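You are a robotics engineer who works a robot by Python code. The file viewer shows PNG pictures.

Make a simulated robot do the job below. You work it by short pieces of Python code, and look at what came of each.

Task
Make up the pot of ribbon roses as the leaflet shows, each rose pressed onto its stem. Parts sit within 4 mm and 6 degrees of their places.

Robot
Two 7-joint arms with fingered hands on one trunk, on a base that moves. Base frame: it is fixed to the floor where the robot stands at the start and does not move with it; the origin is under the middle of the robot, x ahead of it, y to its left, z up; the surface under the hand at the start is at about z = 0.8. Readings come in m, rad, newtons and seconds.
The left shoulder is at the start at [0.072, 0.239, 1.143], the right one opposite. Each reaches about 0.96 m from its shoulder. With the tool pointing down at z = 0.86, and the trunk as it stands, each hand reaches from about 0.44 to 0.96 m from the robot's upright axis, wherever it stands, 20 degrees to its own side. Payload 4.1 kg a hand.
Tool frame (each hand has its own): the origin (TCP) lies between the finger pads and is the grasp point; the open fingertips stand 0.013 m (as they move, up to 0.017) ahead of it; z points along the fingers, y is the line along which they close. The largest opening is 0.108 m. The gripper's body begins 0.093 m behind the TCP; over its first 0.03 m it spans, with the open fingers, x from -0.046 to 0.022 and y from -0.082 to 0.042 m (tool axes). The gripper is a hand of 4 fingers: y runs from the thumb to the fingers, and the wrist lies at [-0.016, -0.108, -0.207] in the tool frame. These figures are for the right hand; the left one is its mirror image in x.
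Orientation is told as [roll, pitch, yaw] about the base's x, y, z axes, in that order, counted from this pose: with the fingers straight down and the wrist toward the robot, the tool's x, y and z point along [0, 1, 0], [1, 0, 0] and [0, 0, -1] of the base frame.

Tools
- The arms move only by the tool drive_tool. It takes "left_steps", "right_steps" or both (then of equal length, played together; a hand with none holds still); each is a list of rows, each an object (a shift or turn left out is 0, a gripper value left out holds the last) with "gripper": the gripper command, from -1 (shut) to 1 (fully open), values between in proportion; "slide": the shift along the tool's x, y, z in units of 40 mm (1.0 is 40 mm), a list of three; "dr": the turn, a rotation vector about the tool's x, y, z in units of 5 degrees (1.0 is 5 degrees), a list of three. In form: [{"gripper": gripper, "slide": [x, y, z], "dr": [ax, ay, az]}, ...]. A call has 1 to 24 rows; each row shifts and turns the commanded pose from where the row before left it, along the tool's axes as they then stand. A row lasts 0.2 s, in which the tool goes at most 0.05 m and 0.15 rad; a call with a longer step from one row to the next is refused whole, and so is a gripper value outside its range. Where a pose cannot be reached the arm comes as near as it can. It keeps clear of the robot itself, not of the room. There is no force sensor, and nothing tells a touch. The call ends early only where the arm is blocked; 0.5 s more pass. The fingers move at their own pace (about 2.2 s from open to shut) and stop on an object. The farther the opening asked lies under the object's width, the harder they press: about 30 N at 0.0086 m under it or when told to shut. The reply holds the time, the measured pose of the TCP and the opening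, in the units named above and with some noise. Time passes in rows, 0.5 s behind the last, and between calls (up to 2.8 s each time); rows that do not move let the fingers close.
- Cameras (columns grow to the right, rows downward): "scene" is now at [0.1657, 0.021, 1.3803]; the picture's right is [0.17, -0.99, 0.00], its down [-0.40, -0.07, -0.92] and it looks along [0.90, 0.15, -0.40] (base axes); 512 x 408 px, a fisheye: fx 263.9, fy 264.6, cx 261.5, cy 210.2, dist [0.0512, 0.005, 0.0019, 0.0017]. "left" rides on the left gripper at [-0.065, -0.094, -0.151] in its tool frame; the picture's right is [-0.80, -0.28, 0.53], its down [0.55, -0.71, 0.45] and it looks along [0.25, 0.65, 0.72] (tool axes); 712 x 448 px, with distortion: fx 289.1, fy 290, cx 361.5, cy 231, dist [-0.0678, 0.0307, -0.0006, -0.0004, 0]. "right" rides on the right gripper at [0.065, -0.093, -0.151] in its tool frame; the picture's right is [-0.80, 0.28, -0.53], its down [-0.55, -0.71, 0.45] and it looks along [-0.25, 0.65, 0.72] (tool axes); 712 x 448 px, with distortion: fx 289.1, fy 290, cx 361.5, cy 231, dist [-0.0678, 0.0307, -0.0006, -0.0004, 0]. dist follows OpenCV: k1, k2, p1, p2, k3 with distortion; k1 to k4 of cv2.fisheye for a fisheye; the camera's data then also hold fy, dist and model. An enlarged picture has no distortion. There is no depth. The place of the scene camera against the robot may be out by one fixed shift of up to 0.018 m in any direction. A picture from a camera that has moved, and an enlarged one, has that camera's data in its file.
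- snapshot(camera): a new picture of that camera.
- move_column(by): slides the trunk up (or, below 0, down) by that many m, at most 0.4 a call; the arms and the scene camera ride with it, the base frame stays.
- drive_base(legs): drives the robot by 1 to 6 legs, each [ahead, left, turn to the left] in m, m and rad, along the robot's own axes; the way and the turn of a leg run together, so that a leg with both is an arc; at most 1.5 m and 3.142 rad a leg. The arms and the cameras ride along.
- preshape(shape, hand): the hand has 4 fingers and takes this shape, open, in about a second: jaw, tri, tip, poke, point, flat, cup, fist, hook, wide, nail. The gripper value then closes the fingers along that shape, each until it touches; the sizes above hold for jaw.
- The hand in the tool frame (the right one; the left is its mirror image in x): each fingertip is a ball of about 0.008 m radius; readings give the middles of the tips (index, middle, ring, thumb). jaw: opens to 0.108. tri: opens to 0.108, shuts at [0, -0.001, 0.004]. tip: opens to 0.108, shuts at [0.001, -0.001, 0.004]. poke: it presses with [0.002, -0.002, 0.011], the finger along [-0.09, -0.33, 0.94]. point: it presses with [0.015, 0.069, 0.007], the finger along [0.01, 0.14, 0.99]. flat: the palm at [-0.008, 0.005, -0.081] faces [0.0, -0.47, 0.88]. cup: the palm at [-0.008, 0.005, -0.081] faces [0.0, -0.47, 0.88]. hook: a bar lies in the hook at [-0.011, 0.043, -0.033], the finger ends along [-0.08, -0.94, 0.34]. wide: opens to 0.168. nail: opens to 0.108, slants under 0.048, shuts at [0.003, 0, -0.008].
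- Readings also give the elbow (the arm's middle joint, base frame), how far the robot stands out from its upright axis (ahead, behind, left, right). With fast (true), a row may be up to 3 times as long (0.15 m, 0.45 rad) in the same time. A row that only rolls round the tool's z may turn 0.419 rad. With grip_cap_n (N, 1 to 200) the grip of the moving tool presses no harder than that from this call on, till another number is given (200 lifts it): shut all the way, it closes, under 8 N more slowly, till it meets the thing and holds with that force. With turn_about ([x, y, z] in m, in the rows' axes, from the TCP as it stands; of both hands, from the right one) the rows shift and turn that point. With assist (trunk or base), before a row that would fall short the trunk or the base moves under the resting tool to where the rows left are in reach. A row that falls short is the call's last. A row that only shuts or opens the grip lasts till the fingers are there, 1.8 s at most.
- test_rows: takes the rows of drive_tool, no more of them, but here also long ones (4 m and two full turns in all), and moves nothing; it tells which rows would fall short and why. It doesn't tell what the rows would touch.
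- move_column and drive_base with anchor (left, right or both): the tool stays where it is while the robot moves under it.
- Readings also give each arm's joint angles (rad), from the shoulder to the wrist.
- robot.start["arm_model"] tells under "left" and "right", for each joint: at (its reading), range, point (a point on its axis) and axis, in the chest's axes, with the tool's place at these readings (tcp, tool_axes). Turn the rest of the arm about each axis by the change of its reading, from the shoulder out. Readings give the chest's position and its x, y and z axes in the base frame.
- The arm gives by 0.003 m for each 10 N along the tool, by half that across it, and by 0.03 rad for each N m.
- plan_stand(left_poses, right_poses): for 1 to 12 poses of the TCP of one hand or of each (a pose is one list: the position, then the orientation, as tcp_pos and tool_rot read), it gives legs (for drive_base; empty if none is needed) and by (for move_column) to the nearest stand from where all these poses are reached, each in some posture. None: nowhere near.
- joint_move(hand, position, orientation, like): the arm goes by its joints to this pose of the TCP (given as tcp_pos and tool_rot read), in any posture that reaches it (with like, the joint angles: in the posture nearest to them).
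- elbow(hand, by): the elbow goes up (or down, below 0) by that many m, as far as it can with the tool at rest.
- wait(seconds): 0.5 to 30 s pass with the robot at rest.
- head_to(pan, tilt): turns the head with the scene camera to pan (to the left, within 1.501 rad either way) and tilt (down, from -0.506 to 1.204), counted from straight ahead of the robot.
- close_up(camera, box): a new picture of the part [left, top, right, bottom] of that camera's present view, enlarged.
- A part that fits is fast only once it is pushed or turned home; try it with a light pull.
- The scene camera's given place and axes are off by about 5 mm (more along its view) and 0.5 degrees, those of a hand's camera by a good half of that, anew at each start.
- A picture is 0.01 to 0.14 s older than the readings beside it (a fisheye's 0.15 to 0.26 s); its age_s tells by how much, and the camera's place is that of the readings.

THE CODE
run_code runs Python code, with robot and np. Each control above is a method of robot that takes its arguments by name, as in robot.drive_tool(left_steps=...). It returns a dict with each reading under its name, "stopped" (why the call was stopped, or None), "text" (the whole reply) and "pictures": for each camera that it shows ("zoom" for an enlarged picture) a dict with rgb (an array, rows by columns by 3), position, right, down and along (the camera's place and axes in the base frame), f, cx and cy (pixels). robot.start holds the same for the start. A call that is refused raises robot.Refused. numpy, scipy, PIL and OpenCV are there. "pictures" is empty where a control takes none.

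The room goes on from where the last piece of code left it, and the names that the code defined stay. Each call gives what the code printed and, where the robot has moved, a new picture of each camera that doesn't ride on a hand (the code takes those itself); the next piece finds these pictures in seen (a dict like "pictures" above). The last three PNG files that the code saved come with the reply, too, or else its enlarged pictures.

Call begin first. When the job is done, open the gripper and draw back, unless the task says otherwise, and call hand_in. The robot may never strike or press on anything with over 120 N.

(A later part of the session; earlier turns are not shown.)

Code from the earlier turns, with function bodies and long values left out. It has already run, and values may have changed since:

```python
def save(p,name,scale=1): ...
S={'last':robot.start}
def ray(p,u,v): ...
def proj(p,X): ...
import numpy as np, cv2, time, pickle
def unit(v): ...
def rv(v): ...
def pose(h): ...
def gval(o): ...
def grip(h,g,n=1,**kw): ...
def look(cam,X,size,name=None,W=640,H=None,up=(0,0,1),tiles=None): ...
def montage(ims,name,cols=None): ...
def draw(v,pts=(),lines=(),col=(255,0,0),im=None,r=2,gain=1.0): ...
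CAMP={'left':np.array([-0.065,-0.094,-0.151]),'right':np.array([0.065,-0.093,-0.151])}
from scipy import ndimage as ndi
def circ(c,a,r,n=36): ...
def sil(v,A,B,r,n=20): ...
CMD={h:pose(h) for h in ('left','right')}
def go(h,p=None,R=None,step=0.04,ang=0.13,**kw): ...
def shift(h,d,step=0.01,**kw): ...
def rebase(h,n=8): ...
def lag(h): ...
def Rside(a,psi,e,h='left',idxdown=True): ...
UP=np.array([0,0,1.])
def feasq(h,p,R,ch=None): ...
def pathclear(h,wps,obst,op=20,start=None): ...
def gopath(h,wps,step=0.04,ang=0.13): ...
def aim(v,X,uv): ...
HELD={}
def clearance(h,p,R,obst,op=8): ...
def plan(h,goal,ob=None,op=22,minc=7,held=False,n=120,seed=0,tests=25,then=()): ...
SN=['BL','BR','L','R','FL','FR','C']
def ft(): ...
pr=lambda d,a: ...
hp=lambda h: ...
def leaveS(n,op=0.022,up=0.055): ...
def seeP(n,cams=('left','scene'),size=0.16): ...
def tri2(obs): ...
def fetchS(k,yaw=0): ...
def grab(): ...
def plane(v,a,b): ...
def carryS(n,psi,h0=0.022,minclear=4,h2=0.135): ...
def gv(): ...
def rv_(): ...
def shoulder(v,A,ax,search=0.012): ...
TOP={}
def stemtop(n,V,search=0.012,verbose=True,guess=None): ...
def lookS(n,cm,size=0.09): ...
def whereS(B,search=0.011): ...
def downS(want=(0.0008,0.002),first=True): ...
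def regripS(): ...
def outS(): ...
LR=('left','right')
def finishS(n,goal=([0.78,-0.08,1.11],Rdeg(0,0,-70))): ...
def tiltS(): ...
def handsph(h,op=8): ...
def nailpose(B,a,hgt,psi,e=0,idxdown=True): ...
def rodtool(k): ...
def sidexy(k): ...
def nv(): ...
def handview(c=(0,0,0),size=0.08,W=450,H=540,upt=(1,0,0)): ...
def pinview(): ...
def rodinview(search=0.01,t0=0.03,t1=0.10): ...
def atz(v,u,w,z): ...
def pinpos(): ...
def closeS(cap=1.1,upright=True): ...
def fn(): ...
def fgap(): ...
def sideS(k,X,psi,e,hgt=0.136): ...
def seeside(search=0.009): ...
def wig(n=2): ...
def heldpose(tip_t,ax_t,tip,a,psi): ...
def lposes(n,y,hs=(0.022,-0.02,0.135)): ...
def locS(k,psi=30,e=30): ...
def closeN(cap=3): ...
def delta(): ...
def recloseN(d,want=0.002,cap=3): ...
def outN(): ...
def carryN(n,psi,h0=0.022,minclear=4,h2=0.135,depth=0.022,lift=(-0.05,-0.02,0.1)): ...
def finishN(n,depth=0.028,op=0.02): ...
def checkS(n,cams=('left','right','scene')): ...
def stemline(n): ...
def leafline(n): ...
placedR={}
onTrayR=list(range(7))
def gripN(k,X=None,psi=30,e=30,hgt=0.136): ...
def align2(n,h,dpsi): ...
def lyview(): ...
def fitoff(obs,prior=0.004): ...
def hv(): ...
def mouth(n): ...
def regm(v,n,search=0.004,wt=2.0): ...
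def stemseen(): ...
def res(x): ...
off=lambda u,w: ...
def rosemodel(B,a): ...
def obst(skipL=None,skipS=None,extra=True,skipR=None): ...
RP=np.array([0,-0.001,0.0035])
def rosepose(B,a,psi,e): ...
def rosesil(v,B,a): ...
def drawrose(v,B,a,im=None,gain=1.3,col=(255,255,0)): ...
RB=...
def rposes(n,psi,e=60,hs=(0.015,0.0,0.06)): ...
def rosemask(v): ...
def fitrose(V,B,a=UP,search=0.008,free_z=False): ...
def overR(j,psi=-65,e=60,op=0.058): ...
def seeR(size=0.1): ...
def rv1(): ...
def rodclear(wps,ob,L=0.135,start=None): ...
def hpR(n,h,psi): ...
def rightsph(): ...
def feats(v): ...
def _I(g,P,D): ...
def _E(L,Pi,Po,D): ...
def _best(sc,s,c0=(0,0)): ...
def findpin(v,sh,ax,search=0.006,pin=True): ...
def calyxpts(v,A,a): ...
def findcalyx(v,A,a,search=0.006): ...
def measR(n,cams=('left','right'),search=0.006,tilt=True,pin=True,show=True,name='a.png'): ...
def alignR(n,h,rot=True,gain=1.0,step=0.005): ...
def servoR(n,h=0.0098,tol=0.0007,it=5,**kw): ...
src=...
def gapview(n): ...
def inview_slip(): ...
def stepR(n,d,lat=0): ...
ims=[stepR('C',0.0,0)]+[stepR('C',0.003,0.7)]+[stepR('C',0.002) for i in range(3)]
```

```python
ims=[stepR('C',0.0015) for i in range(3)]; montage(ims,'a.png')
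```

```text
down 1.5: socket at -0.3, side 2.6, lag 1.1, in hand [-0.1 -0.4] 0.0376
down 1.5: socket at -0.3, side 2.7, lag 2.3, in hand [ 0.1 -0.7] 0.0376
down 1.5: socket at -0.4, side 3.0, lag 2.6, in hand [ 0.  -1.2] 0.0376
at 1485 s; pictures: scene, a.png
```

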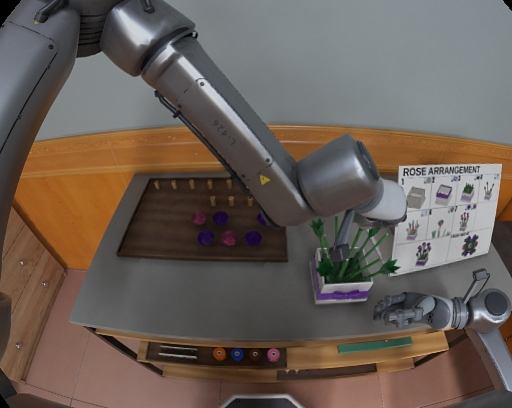

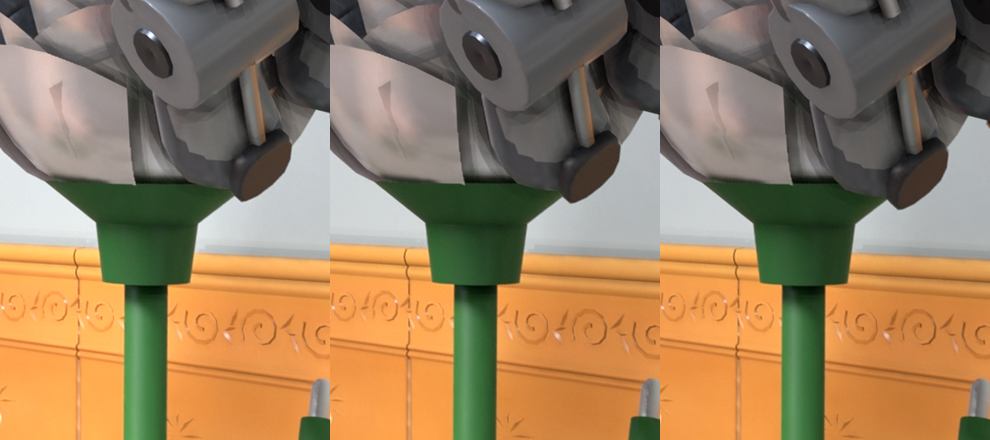

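```python
ims=[stepR('C',-0.004),stepR('C',-0.003),stepR('C',-0.003)]; montage(ims,'a.png')
```

```text
down -4.0: socket at 1.8, side 3.7, lag -0.1, in hand [ 0.1 -1.3] 0.0387
down -3.0: socket at 4.5, side 3.3, lag -0.4, in hand [ 0.1 -1.3] 0.0385
down -3.0: socket at 7.9, side 2.9, lag 0.4, in hand [ 0.1 -1.3] 0.0385
at 1488 s; pictures: scene, a.png
```

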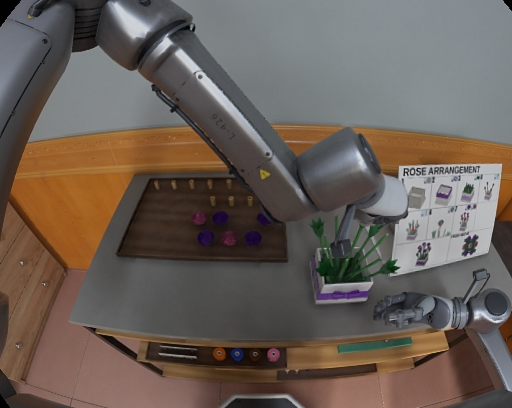

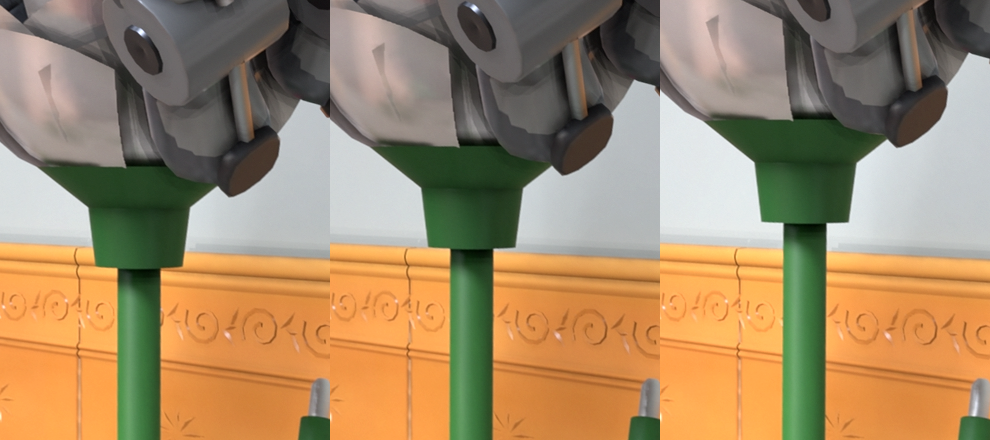

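```python
src='''
def leaveR(n,op=0.058,up=0.05):
    sh,ax=TOP[n]; p,R=CMD['left']; ob=obst()
    print('clear',pathclear('left',[(p+ax*0.001,R),(p+ax*up,R)],ob,op*1000))
    grip('left',gval(op),n=2); im=draw(gapview(n),[],gain=1.3); gopath('left',[(p+ax*up,R)],step=0.008); placedR[n]=HELD['j']
    V=[look(cm,sh+ax*0.005,0.09,W=330,H=440,up=ax) for cm in LR]
    return [im]+[drawrose(v,sh,ax) for v in V]
'''
open('lib17.py','a').write(src); exec(src)
ims=[stepR('C',0.0085)]; ims+=leaveR('C'); montage(ims,'a.png')
```

```text
down 8.5: socket at -0.1, side 3.7, lag 1.3, in hand [-0.  -1.4] 0.0385
clear [30, 35]
at 1493 s; pictures: scene, a.png
```

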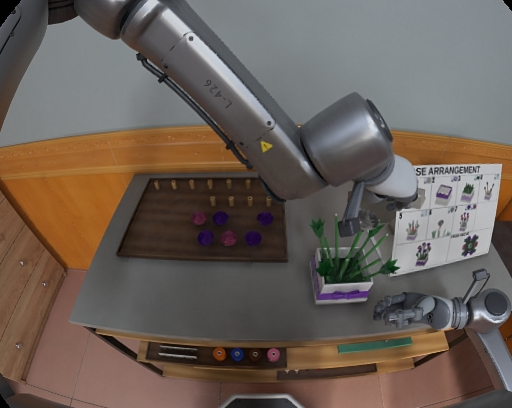

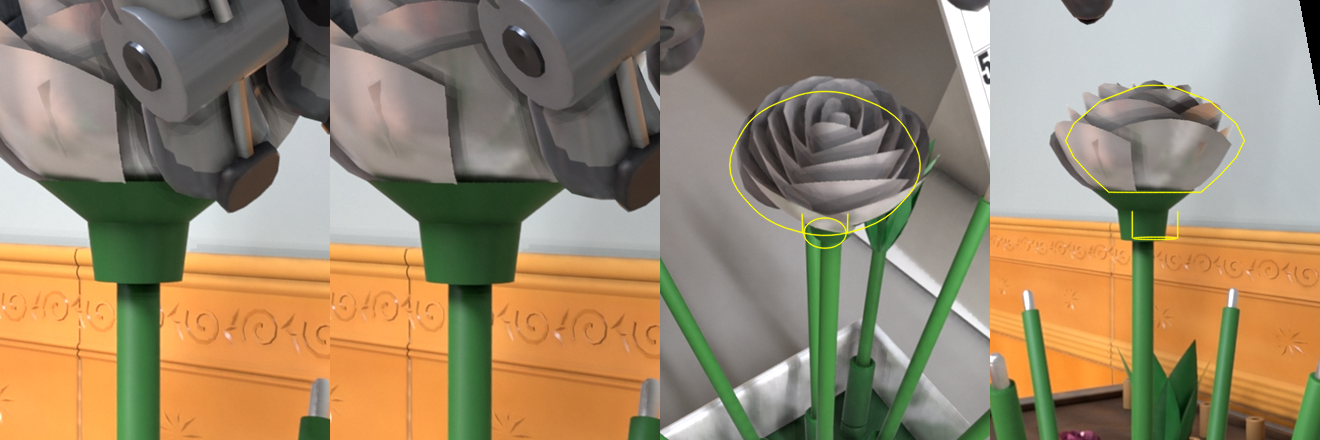

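```python
w=plan('left',(np.array([0.82,0.0,1.08]),Rside(UP,-40,60)),op=58,minc=20); gopath('left',w,step=0.035); rebase('left',1)
v=look('scene',[0.77,-0.66,0.87],0.3,W=900,H=700,up=(0.52,0.06,0.85)); save({'rgb':draw(v,[],gain=1.4)},'a.png')
order=['BL','L','BR','FL','R','FR']; psis=list(range(-120,61,10)); print('     ',''.join('%4d'%x for x in psis)); done=[]
for n in order:
    ob=np.concatenate([obst()]+[rosemodel(*TOP[k]) for k in done]); s=''; s2=''
    for ps in psis:
        p,R=rosepose(*TOP[n],ps,60); c=clearance('left',p,R,ob,56)*1e3; f=feasq('left',p,R) is not None and feasq('left',p+TOP[n][1]*0.06,R) is not None
        s+=('%4d'%min(c,99) if f else '   .')
    print('%-5s'%n,s); done.append(n)
```

```text
plan 2 [20, 45]
      -120-110-100 -90 -80 -70 -60 -50 -40 -30 -20 -10   0  10  20  30  40  50  60
BL       .   .  19  13   8   5   3   4   0   1   4   8  15  23  27  28  29  29  24
L        8  10  14  17  22  27  29  25  20  15  10   6   4   5   2   2   5   8   7
BR       .   .   .   .   .   9  16  22  17  13  11   9  10  12  11   7   4   4   7
FL       9  13  17  13  10   8   8  10  13  16  21   .   .  24  19   .   .   6   5
R        .   .   .   9   6   4   5   7  10   8   5   4   6  10  15  21  26  28  22
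FR       8  10  13  10   6   5   7  11  16  16  13  11  11  13  15  11   8   7   5
at 1495 s; pictures: scene, a.png
```

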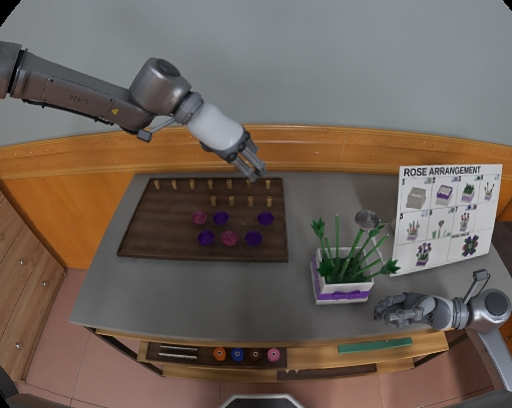

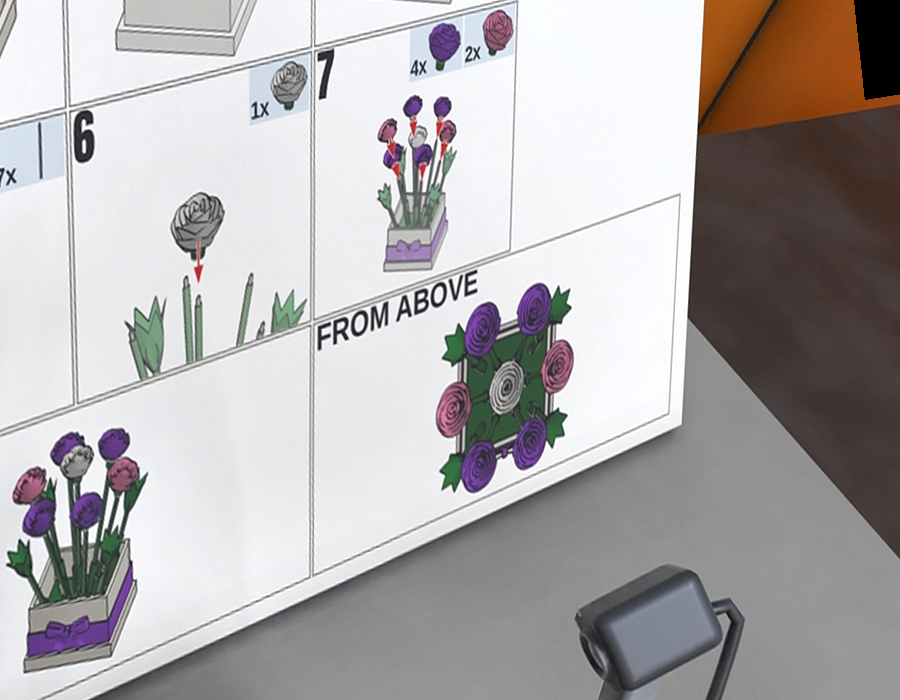

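```python
src='''
def fetchR(j,psi=-65):
    overR(j,psi); B=RB[j]; v=look('left',B+UP*0.03,0.1,W=480,H=480); B2,q=fitrose([v],B,search=0.006); d=B2-B; print('rose off by',(d*1e3).round(1),'score %.2f'%q); i0=drawrose(v,B2,UP)
    if np.linalg.norm(d)>0.005: montage([i0],'c.png'); raise RuntimeError('look first')
    los=unit(np.r_[v['along'][:2],0]); d=d-los*(d@los)*0.6; HELD['B']=B+d; pg,Rg=HELD['pg']+d+[0,0,0.002],HELD['Rg']
    go('left',pg+UP*0.012,Rg,step=0.01); rebase('left',3); go('left',pg,Rg,step=0.006); i1=rv1()
    r=grip('left',-1,n=3,grip_cap_n=3); o1=r['left_opening']; r=grip('left',-1,n=3,grip_cap_n=10); print(o1,r['left_opening'],ft())
    p,R=pose('left'); HELD.update(tip=R.T@(HELD['B']-p),ax=R.T@UP)
    shift('left',[0,0,0.015],step=0.005); shift('left',[0,0,0.05],step=0.015); print(ft()); onTrayR.remove(j); i2=rv1(); print('socket in hand',inview_slip()[1])
    montage([i0,i1,i2],'c.png')
def carryR(n,psi):
    hi=hpR(n,0.075,psi); ob=np.r_[obst(),rightsph()]; pre,fin=hpR(n,0.02,psi),hpR(n,-0.005,psi)
    c=pathclear('left',[pre,fin],ob,42,start=hi); print('clear',c)
    if min(c)<8: raise RuntimeError('too close')
    shift('left',[0,0,0.13],step=0.03)
    w=plan('left',hi,ob,op=42,minc=15,held=True,then=[pre,fin]); gopath('left',w,step=0.035); rebase('left',1); go('left',*hpR(n,0.035,psi),step=0.02); rebase('left',2); go('left',*pre,step=0.01); print(ft())
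'''
open('lib17.py','a').write(src); exec(src)
fetchR(3)
```

```text
clear [12, 17, 23, 37]
plan 1 [25]
rose off by [-0.4 -5.2  0. ] score 0.34
Traceback (most recent call last):
  File "code252", line 19, in <module>
    fetchR(3)
    ~~~~~~^^^
RuntimeError: look first
at 1499 s; pictures: scene, c.png
```

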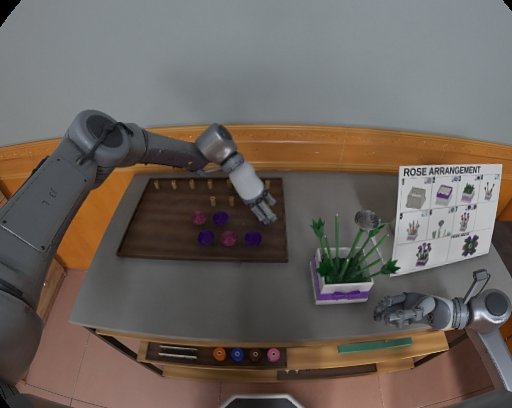

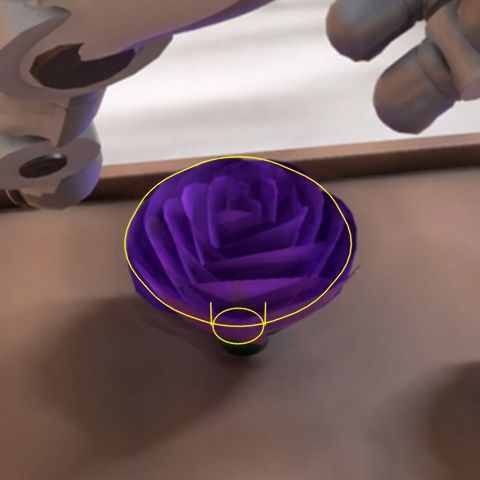

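```python
src='''
def takeR():
    j=HELD['j']; B=RB[j]; v=look('left',B+UP*0.02,0.07,W=480,H=480); B2,q=fitrose([v],B,search=0.006); los=unit(np.r_[v['along'][:2],0]); d=B2-B; d=d-los*(d@los)
    cu,q2,dd,th,s=findcalyx(v,B,UP,0.004); d2=atz(v,*cu,B[2]+0.001)-B; d2[2]=0; print('outline',(d*1e3).round(1),'%.2f'%q,'socket',(d2*1e3).round(1),'%.2f'%q2)
    if q2>0.45 and abs((d2-d)@s)<0.002: d=d2-los*(d2@los)*0.4
    i0=drawrose(v,B+d,UP)
    if np.linalg.norm(d)>0.0045: montage([i0],'c.png'); raise RuntimeError('look first')
    HELD['B']=B+d; pg,Rg=HELD['pg']+d+[0,0,0.002],HELD['Rg']
    go('left',pg+UP*0.012,Rg,step=0.01); rebase('left',3); go('left',pg,Rg,step=0.006); i1=rv1()
    r=grip('left',-1,n=3,grip_cap_n=3); o1=r['left_opening']; r=grip('left',-1,n=3,grip_cap_n=10); print(o1,r['left_opening'],ft())
    p,R=pose('left'); HELD.update(tip=R.T@(HELD['B']-p),ax=R.T@UP)
    shift('left',[0,0,0.015],step=0.005); shift('left',[0,0,0.05],step=0.015); print(ft()); onTrayR.remove(j); i2=rv1(); print('socket in hand',inview_slip()[1])
    montage([i0,i1,i2],'c.png')
def fetchR(j,psi=-65): overR(j,psi); takeR()
'''
open('lib17.py','a').write(src); exec(src)
takeR(); n='BL'; carryR(n,15); V=measR(n)
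```

```text
outline [ 0.1 -0.   0. ] 0.38 socket [-0.9 -0.5  0. ] 0.73
0.0403 0.0385 [[-9.4, 24.5, 3.7], [10.9, 27.8, 4.4], [2.4, -30.5, 3.8]]
[[-9.4, 24.5, 3.7], [10.9, 27.8, 4.4], [2.4, -30.5, 3.8]]
socket in hand [-0.6 -0.9]
clear [34, 21]
plan 1 [68]
[[-10.0, 23.6, 4.3], [9.3, 27.8, 3.3], [1.7, -30.8, 3.2]]
   left pin 3.22 [-0.2 -0.3] socket 0.97 [ 1.3 -0.6]  | right pin 2.76 [-2.9 -0.1] socket 0.86 [ 0.6 -0.4] turn 1.5
socket above shoulder 21.3, sideways [ 0.   0.1 -0. ] |0.09| tilt 1.6, miss [0.2, 0.2]
at 1512 s; pictures: scene, c.png, a.png
```

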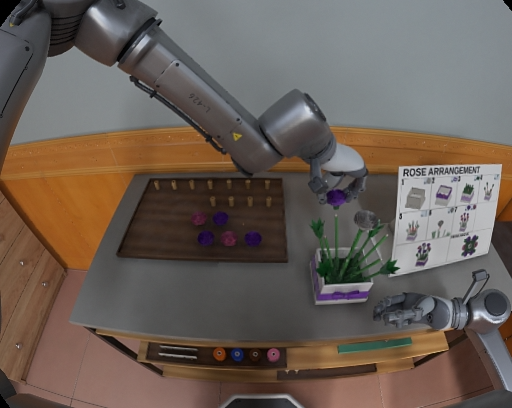

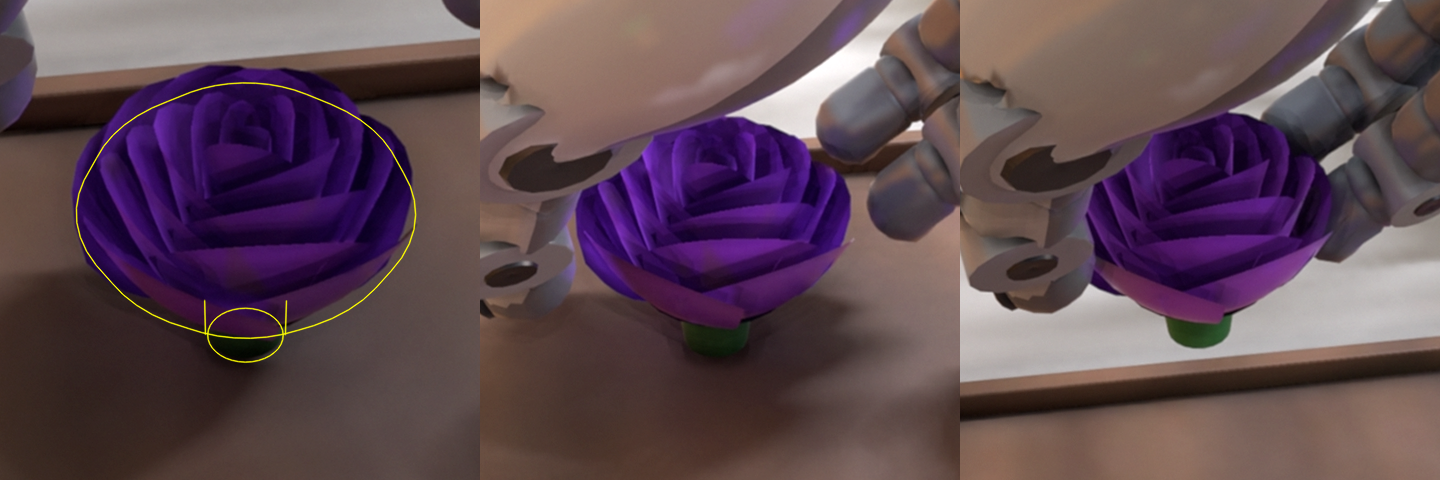

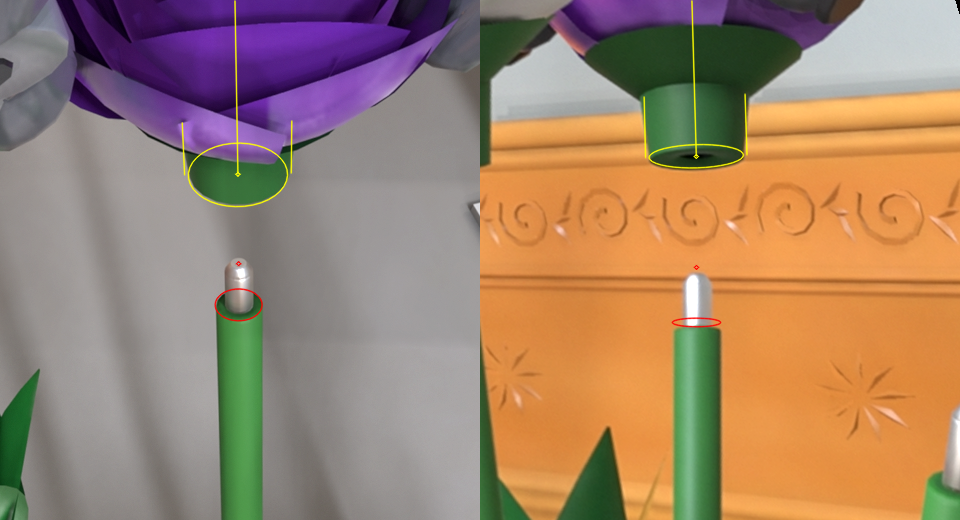

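```python
src='''
def engageR(n):
    ok=servoR(n,tol=0.001); ims=[i[60:500,75:405] for i in HELD['ims']]
    if ok: ims.append(stepR(n,HELD['h']-0.003,0.7))
    return ok,ims
def pressR(n,over=0.0043):
    sh,ax=TOP[n]; m,am=mouth(n); inw=-unit((ax-(ax@am)*am)); ims=[]
    shift('left',inw*0.0025,step=0.003); HELD['lat']=HELD['lat']*0
    ims.append(stepR(n,0.003)); stepR(n,over/2); ims.append(stepR(n,over/2)); stepR(n,-0.004); ims.append(stepR(n,-0.004))
    return ims
'''
open('lib17.py','a').write(src); exec(src)
ok,ims=engageR(n); print(ok); montage(ims,'a.png')
```

```text
left pin 2.75 [-0.6 -1.4] socket 0.95 [-1.6 -0.8]  | right pin 2.75 [-2.9  0.1] socket 0.82 [-0.6  0.2] turn -0.5
socket above shoulder 8.7, sideways [-0.6 -0.6  0.3] |0.92| tilt 0.5, miss [0.3, 0.3]
down 5.7: socket at 2.3, side 4.1, lag -1.0, in hand [-0.4  0.4] 0.0394
True
at 1514 s; pictures: scene, a.png
```

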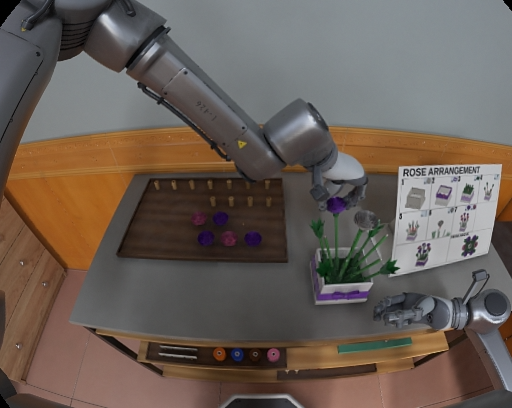

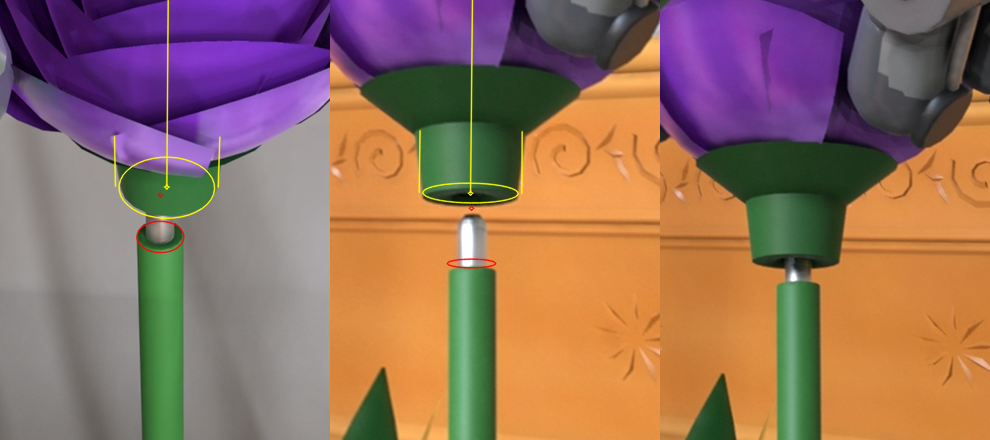

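```python
ims=pressR(n); montage(ims,'a.png')
```

```text
down 3.0: socket at -0.3, side 5.0, lag -1.7, in hand [-0.6 -0. ] 0.0396
down 2.1: socket at 0.0, side 5.9, lag 0.4, in hand [-2.3 -0.5] 0.0381
down 2.1: socket at 0.0, side 6.5, lag -0.9, in hand [-3.3 -2.3] 0.0358
down -4.0: socket at 3.7, side 7.2, lag -0.4, in hand [-3.6 -2.1] 0.0358
down -4.0: socket at 7.5, side 6.8, lag -0.4, in hand [-3.7 -2.2] 0.0358
at 1520 s; pictures: scene, a.png
```

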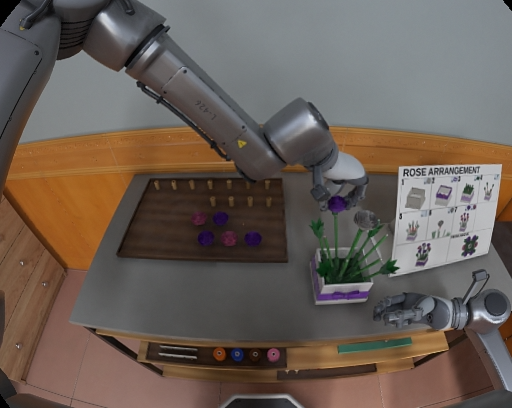

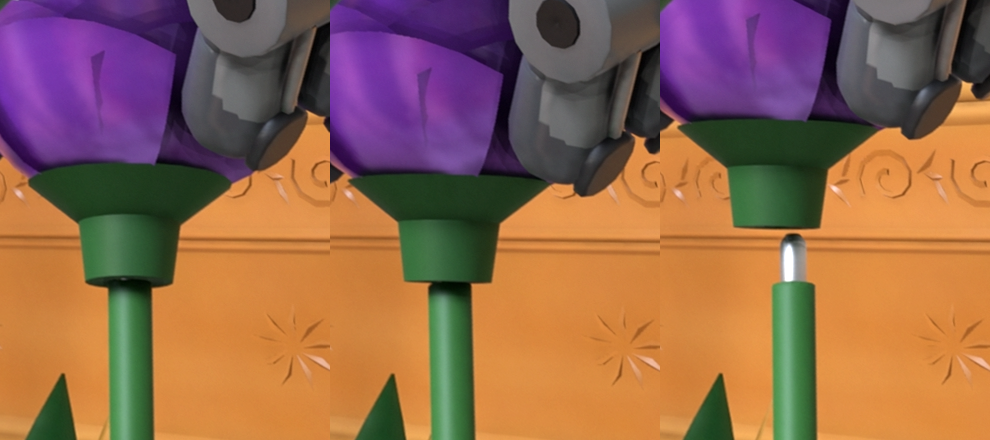

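```python
sh,ax=TOP[n]; shift('left',ax*0.005,step=0.003); print(ft())
v2,sl=inview_slip(); HELD['tip']=HELD['tip']+HELD['ax']*0.003
V=measR(n,search=0.007); montage(HELD['ims']+[rv1(),draw(look('right',sh+ax*0.035,0.07,W=480,H=520,up=ax),[],gain=1.3)],'a.png')
```

```text
[[-9.6, 21.6, 4.6], [8.7, 25.4, 4.1], [2.6, -28.7, 2.9]]
   left pin 3.09 [-2.9  0.3] socket 0.95 [-1.4 -1.2]  | right pin 2.71 [-4.3  0.1] socket 0.76 [-0.7 -1.5] turn 1.0
socket above shoulder 13.0, sideways [-1.5  2.   0.1] |2.51| tilt 0.5, miss [0.0, 0.0]
at 1521 s; pictures: scene, a.png
```

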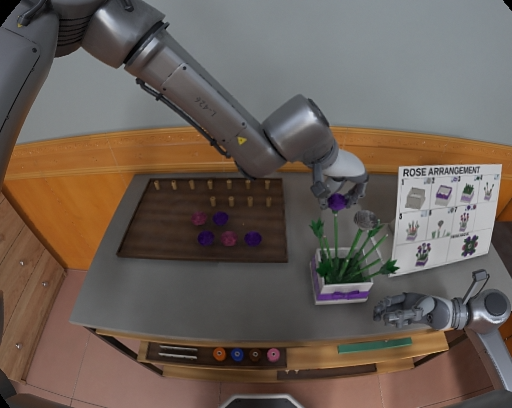

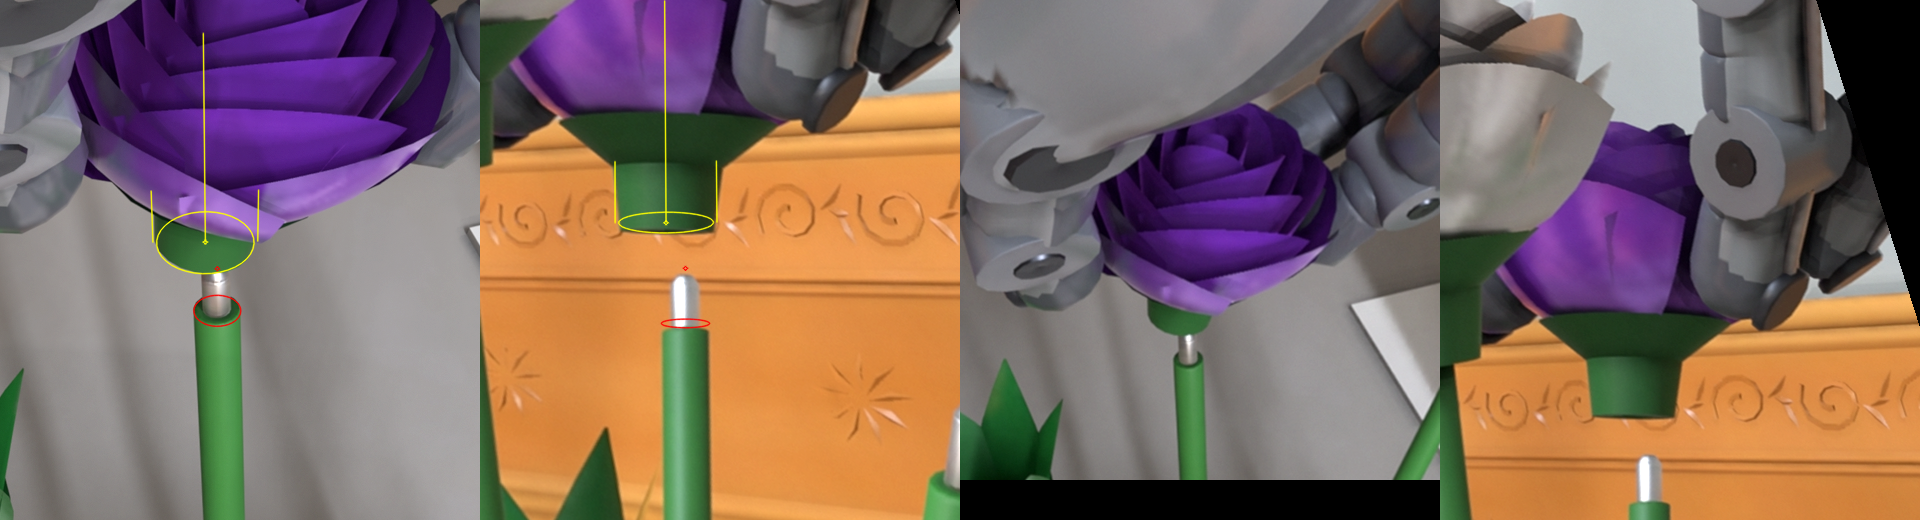

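```python
p,R=pose('left'); cr=V[1]['position']; tow=pr(cr-sh,ax); rt=pr(V[1]['right'],ax)
a=unit(ax+tow*np.tan(np.radians(10))+rt*np.tan(np.radians(2.5))); HELD['ax']=R.T@a; V=measR(n,show=False); i0=list(HELD['ims'])
A,a=HELD['w']; Q=rv(np.cross(a,ax)); pc,Rc=CMD['left']; pn=sh+ax*0.013+Q@(pc-A); print(pathclear('left',[(pn,Q@Rc),(pn-ax*0.016,Q@Rc)],obst(),42))
alignR(n,0.013); V=measR(n,show=False); montage(i0+HELD['ims'],'a.png')
```

```text
left pin 3.08 [-2.9  0.3] socket 0.97 [-0.4 -0.2]  | right pin 2.71 [-4.3  0.3] socket 0.85 [-0.1  0.5] turn 1.5
socket above shoulder 12.7, sideways [-1.   2.4 -0.1] |2.62| tilt 10.0, miss [0.2, 0.2]
[29, 20]
   left pin 3.04 [-1.2  0.3] socket 0.97 [0.8 1.4]  | right pin 2.73 [-4.3  0.5] socket 0.82 [-0.2  2. ] turn 0.0
socket above shoulder 13.5, sideways [-0.   0.4 -0.1] |0.41| tilt 0.1, miss [0.3, 0.3]
at 1522 s; pictures: scene, a.png
```

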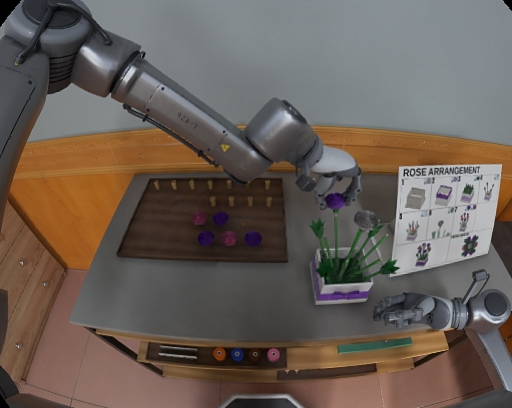

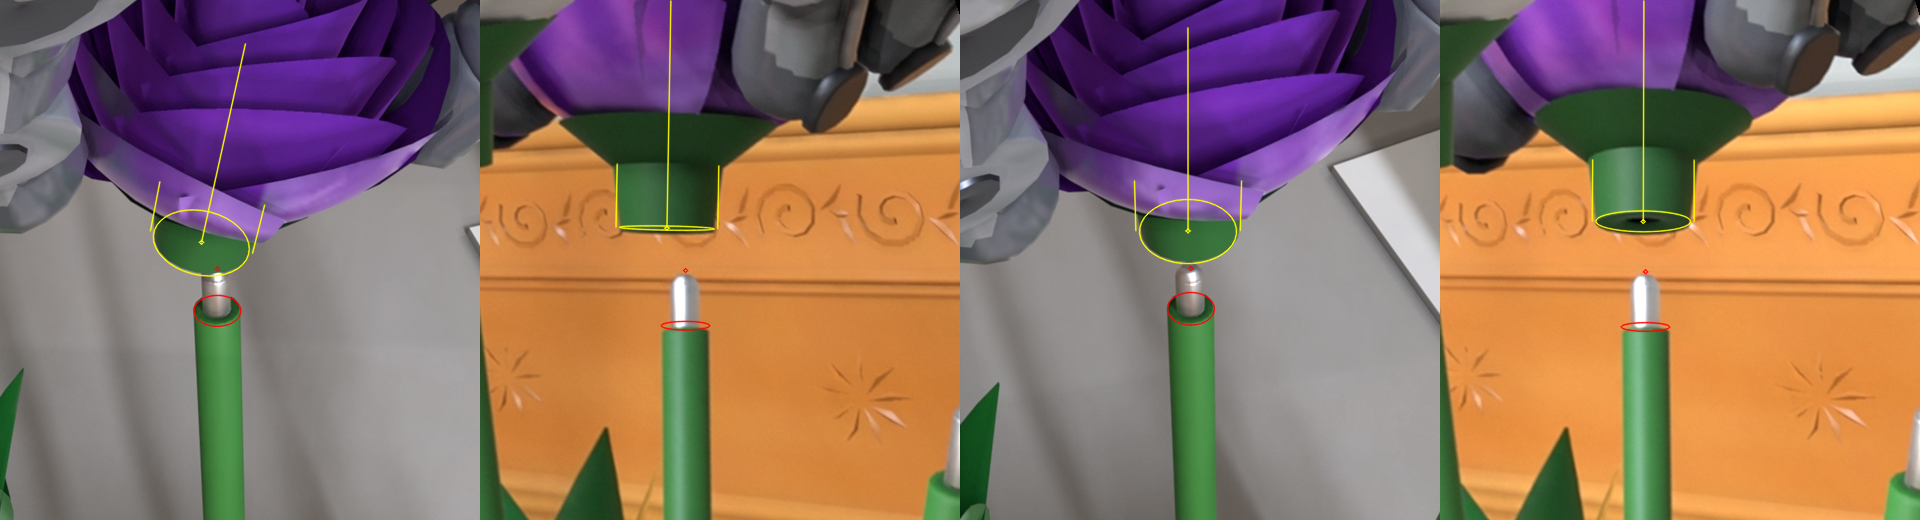

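```python
ok,ims=engageR(n); print(ok)
if ok:
    ims=ims[2:]; HELD['lat']=HELD['lat']*0; ims.append(stepR(n,0.0027))
    p,R=pose('left'); A=p+R@HELD['tip']; print('pinch above socket',((p+R@RP-A)@ax)*1e3)
    r=grip('left',gval(0.047),n=2); print(r['left_opening'],ft()); ims.append(draw(gapview(n),[],gain=1.3)); ims.append(rv1()[20:460,75:405])
montage(ims,'a.png')
```

```text
left pin 2.87 [-1.3 -0.1] socket 0.96 [-0.7  0.1]  | right pin 2.71 [-4.3  0.3] socket 0.79 [-1.8 -0.6] turn -0.5
socket above shoulder 9.3, sideways [-0.2  0.2  0. ] |0.33| tilt 0.6, miss [0.3, 0.3]
down 6.3: socket at 2.0, side 4.3, lag 0.6, in hand [-1.8 -0.3] 0.036
True
down 2.7: socket at 0.1, side 4.6, lag 0.5, in hand [-1.8 -0.3] 0.036
pinch above socket 23.365272898204328
0.0467 [[-10.3, 30.5, 5.0], [9.5, 31.9, 5.4], [2.6, -32.8, 3.5]]
at 1527 s; pictures: scene, a.png
```

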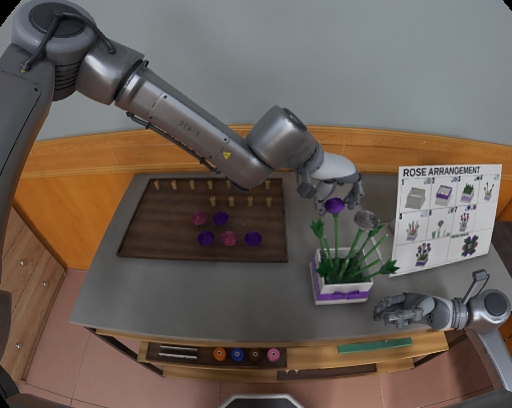

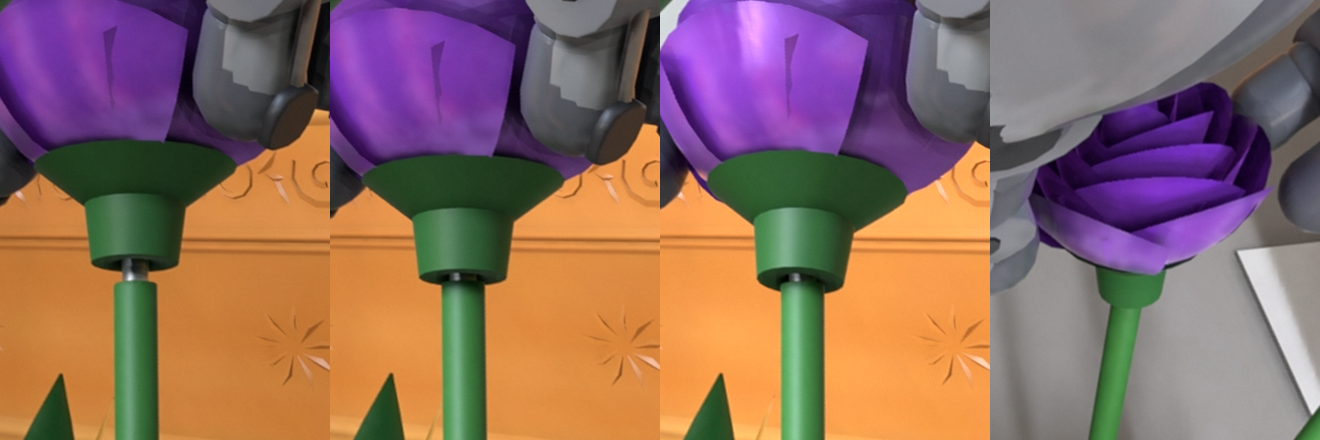

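```python
pc,Rc=CMD['left']; Aw=pc+Rc@HELD['tip']; Rn=Rside(ax,15,63); pn=Aw+ax*0.030-Rn@RP
print(pathclear('left',[(pn,Rn),(pn-ax*0.006,Rn)],obst(),50))
grip('left',gval(0.051),n=2); go('left',pn,Rn,step=0.003,ang=0.04); ims=[draw(gapview(n),[],gain=1.3)]
r=grip('left',-1,n=3,grip_cap_n=3); print(r['left_opening'],ft()); ims.append(draw(gapview(n),[],gain=1.3))
r=grip('left',-1,n=3,grip_cap_n=15); print(r['left_opening'],ft()); ims.append(draw(gapview(n),[],gain=1.3)); ims.append(rv1()[20:460,75:405])
ims.append(draw(look('right',sh+ax*0.022,0.07,W=330,H=440,up=ax),[],gain=1.3))
HELD.update(tip=Rn.T@(Aw-pn),ax=Rn.T@ax); montage(ims,'a.png')
```

```text
[26, 26]
0.0414 [[-8.6, 24.6, 4.0], [8.4, 28.5, 4.1], [1.6, -30.1, 3.8]]
0.0382 [[-10.7, 24.1, 4.8], [9.6, 27.4, 4.0], [2.7, -28.3, 2.8]]
at 1531 s; pictures: scene, a.png
```

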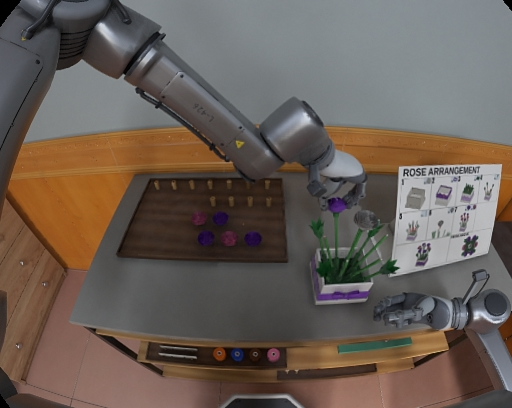

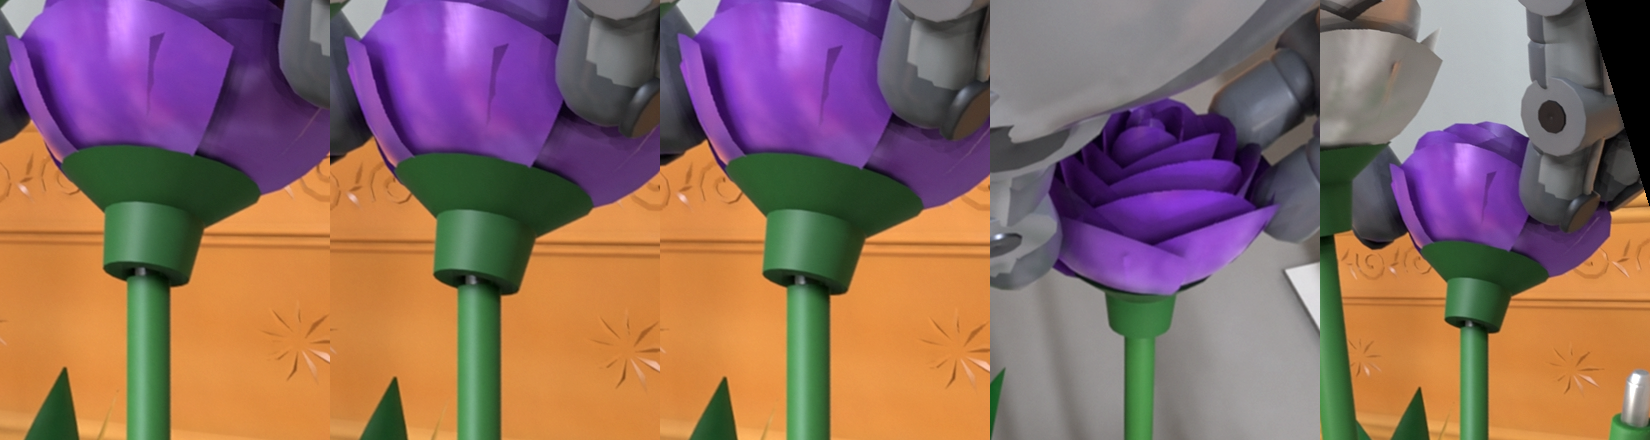

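```python
src='''
def tiltR(n,a0=None):
    sh,ax=TOP[n]; p,R=pose('left'); v=gapview(n); a=R@HELD['ax'] if a0 is None else a0
    cu,q,dd,th,s=findcalyx(v,p+R@HELD['tip'],a,0.007); a=unit(a+s*np.tan(th)); o,r_=ray(v,*cu); X=o+r_*((sh-o)@v['along'])/(r_@v['along'])
    HELD['ax']=R.T@a; print('socket at %.1f side %.1f, tilt %.1f (seen part %.1f), score %.2f'%((X-sh)@ax*1e3,(X-sh)@s*1e3,np.degrees(np.arccos(a@ax)),np.degrees(a@s),q))
    return a,draw(v,[],[circ(X,a,0.00595),circ(X+a*0.0125,a,0.0126),[X,X+a*0.03]],col=(255,255,0),gain=1.3)
def squareR(n,a,frac=1.0):
    sh,ax=TOP[n]; pc,Rc=CMD['left']; c=pc+Rc@(HELD['tip']+HELD['ax']*0.003); Q=rv(np.cross(a,ax)*frac)
    go('left',c+Q@(pc-c),Q@Rc,step=0.002,ang=0.04)
'''
open('lib17.py','a').write(src); exec(src)
p,R=pose('left'); lo=pr(sh-(p+R@CAMP['left']),ax); a,i0=tiltR(n,unit(ax+lo*np.tan(np.radians(12))))
squareR(n,a,0.55); a,i1=tiltR(n); squareR(n,a); a,i2=tiltR(n); montage([i0,i1,i2,rv1()[20:460,75:405]],'a.png'); print(ft())
```

```text
socket at -0.2 side 2.6, tilt 10.6 (seen part 1.5), score 0.75
socket at -0.7 side 4.4, tilt 8.8 (seen part -4.0), score 0.76
socket at -0.9 side 4.5, tilt 0.4 (seen part -0.0), score 0.82
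[[-10.7, 24.1, 4.8], [9.3, 26.3, 3.7], [2.7, -28.3, 2.8]]
at 1533 s; pictures: scene, a.png
```

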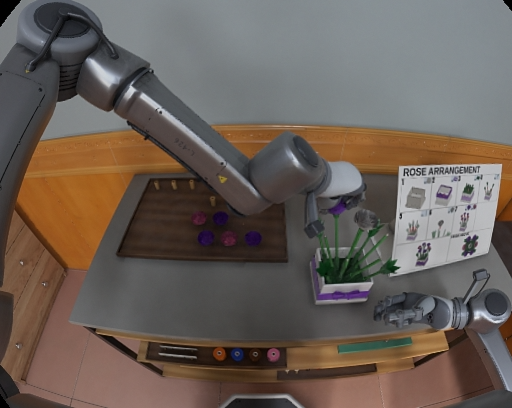

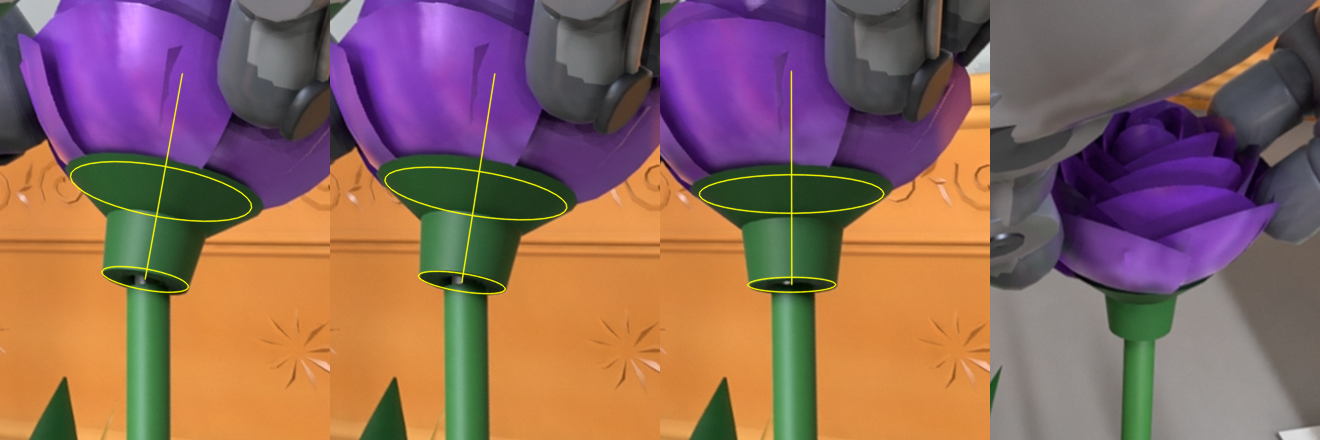

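```python
ims=[stepR(n,0.0),stepR(n,0.0016),stepR(n,0.0016),stepR(n,0.0016)]; stepR(n,-0.004); ims.append(stepR(n,-0.004)); montage(ims,'a.png')
```

```text
down 0.0: socket at -0.8, side 4.1, lag 0.2, in hand [-2.2 -0.5] 0.0374
down 1.6: socket at -1.5, side 4.7, lag 1.7, in hand [-2.1 -0.6] 0.0369
down 1.6: socket at -1.6, side 4.9, lag 2.7, in hand [-2.1 -1.1] 0.0368
down 1.6: socket at -1.5, side 4.4, lag 2.2, in hand [-2.2 -1.3] 0.0369
down -4.0: socket at -1.2, side 4.6, lag 0.2, in hand [-2.1 -1. ] 0.0369
down -4.0: socket at 2.4, side 4.8, lag -0.7, in hand [-2.4 -0.7] 0.0374
at 1538 s; pictures: scene, a.png
```

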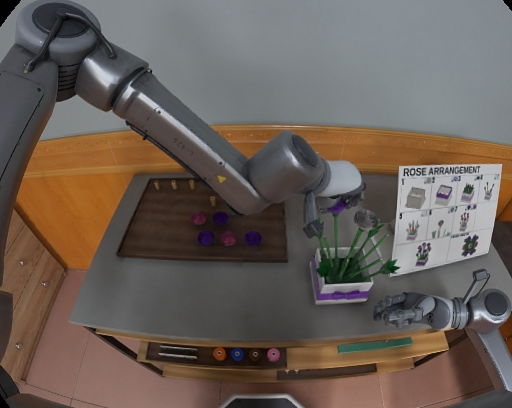

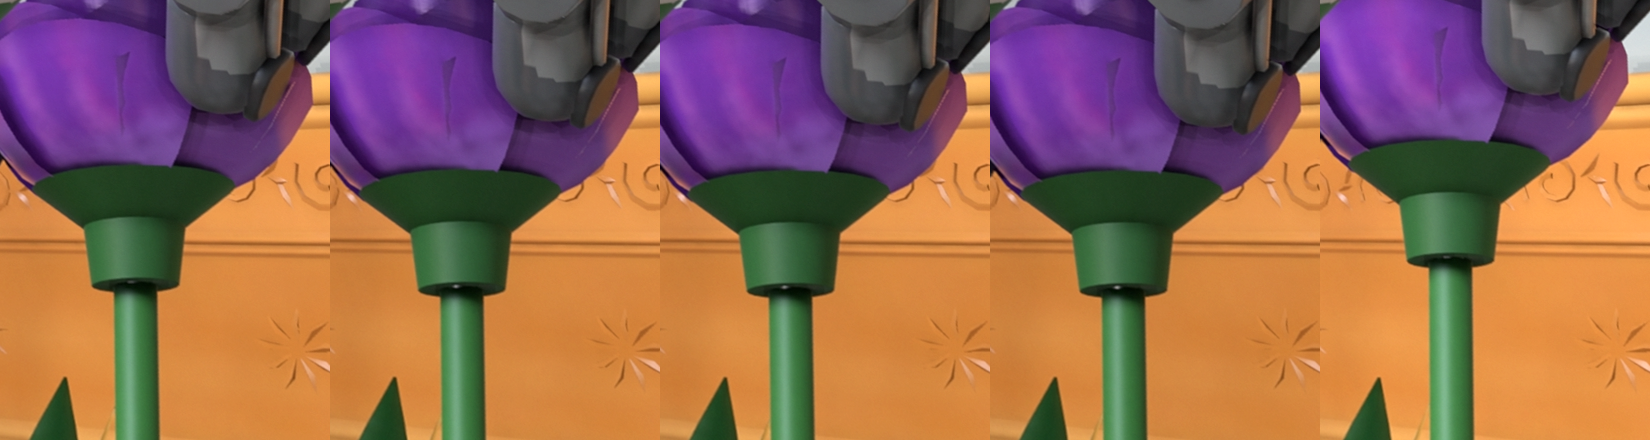

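```python
ims=[stepR(n,0.0042)]; ims+=leaveR(n); ims.append(draw(gapview(n),[],gain=1.3)); montage(ims,'a.png')
```

```text
down 4.2: socket at -1.3, side 4.8, lag 0.9, in hand [-2.3 -0.9] 0.0374
clear [20, 27]
at 1542 s; pictures: scene, a.png
```

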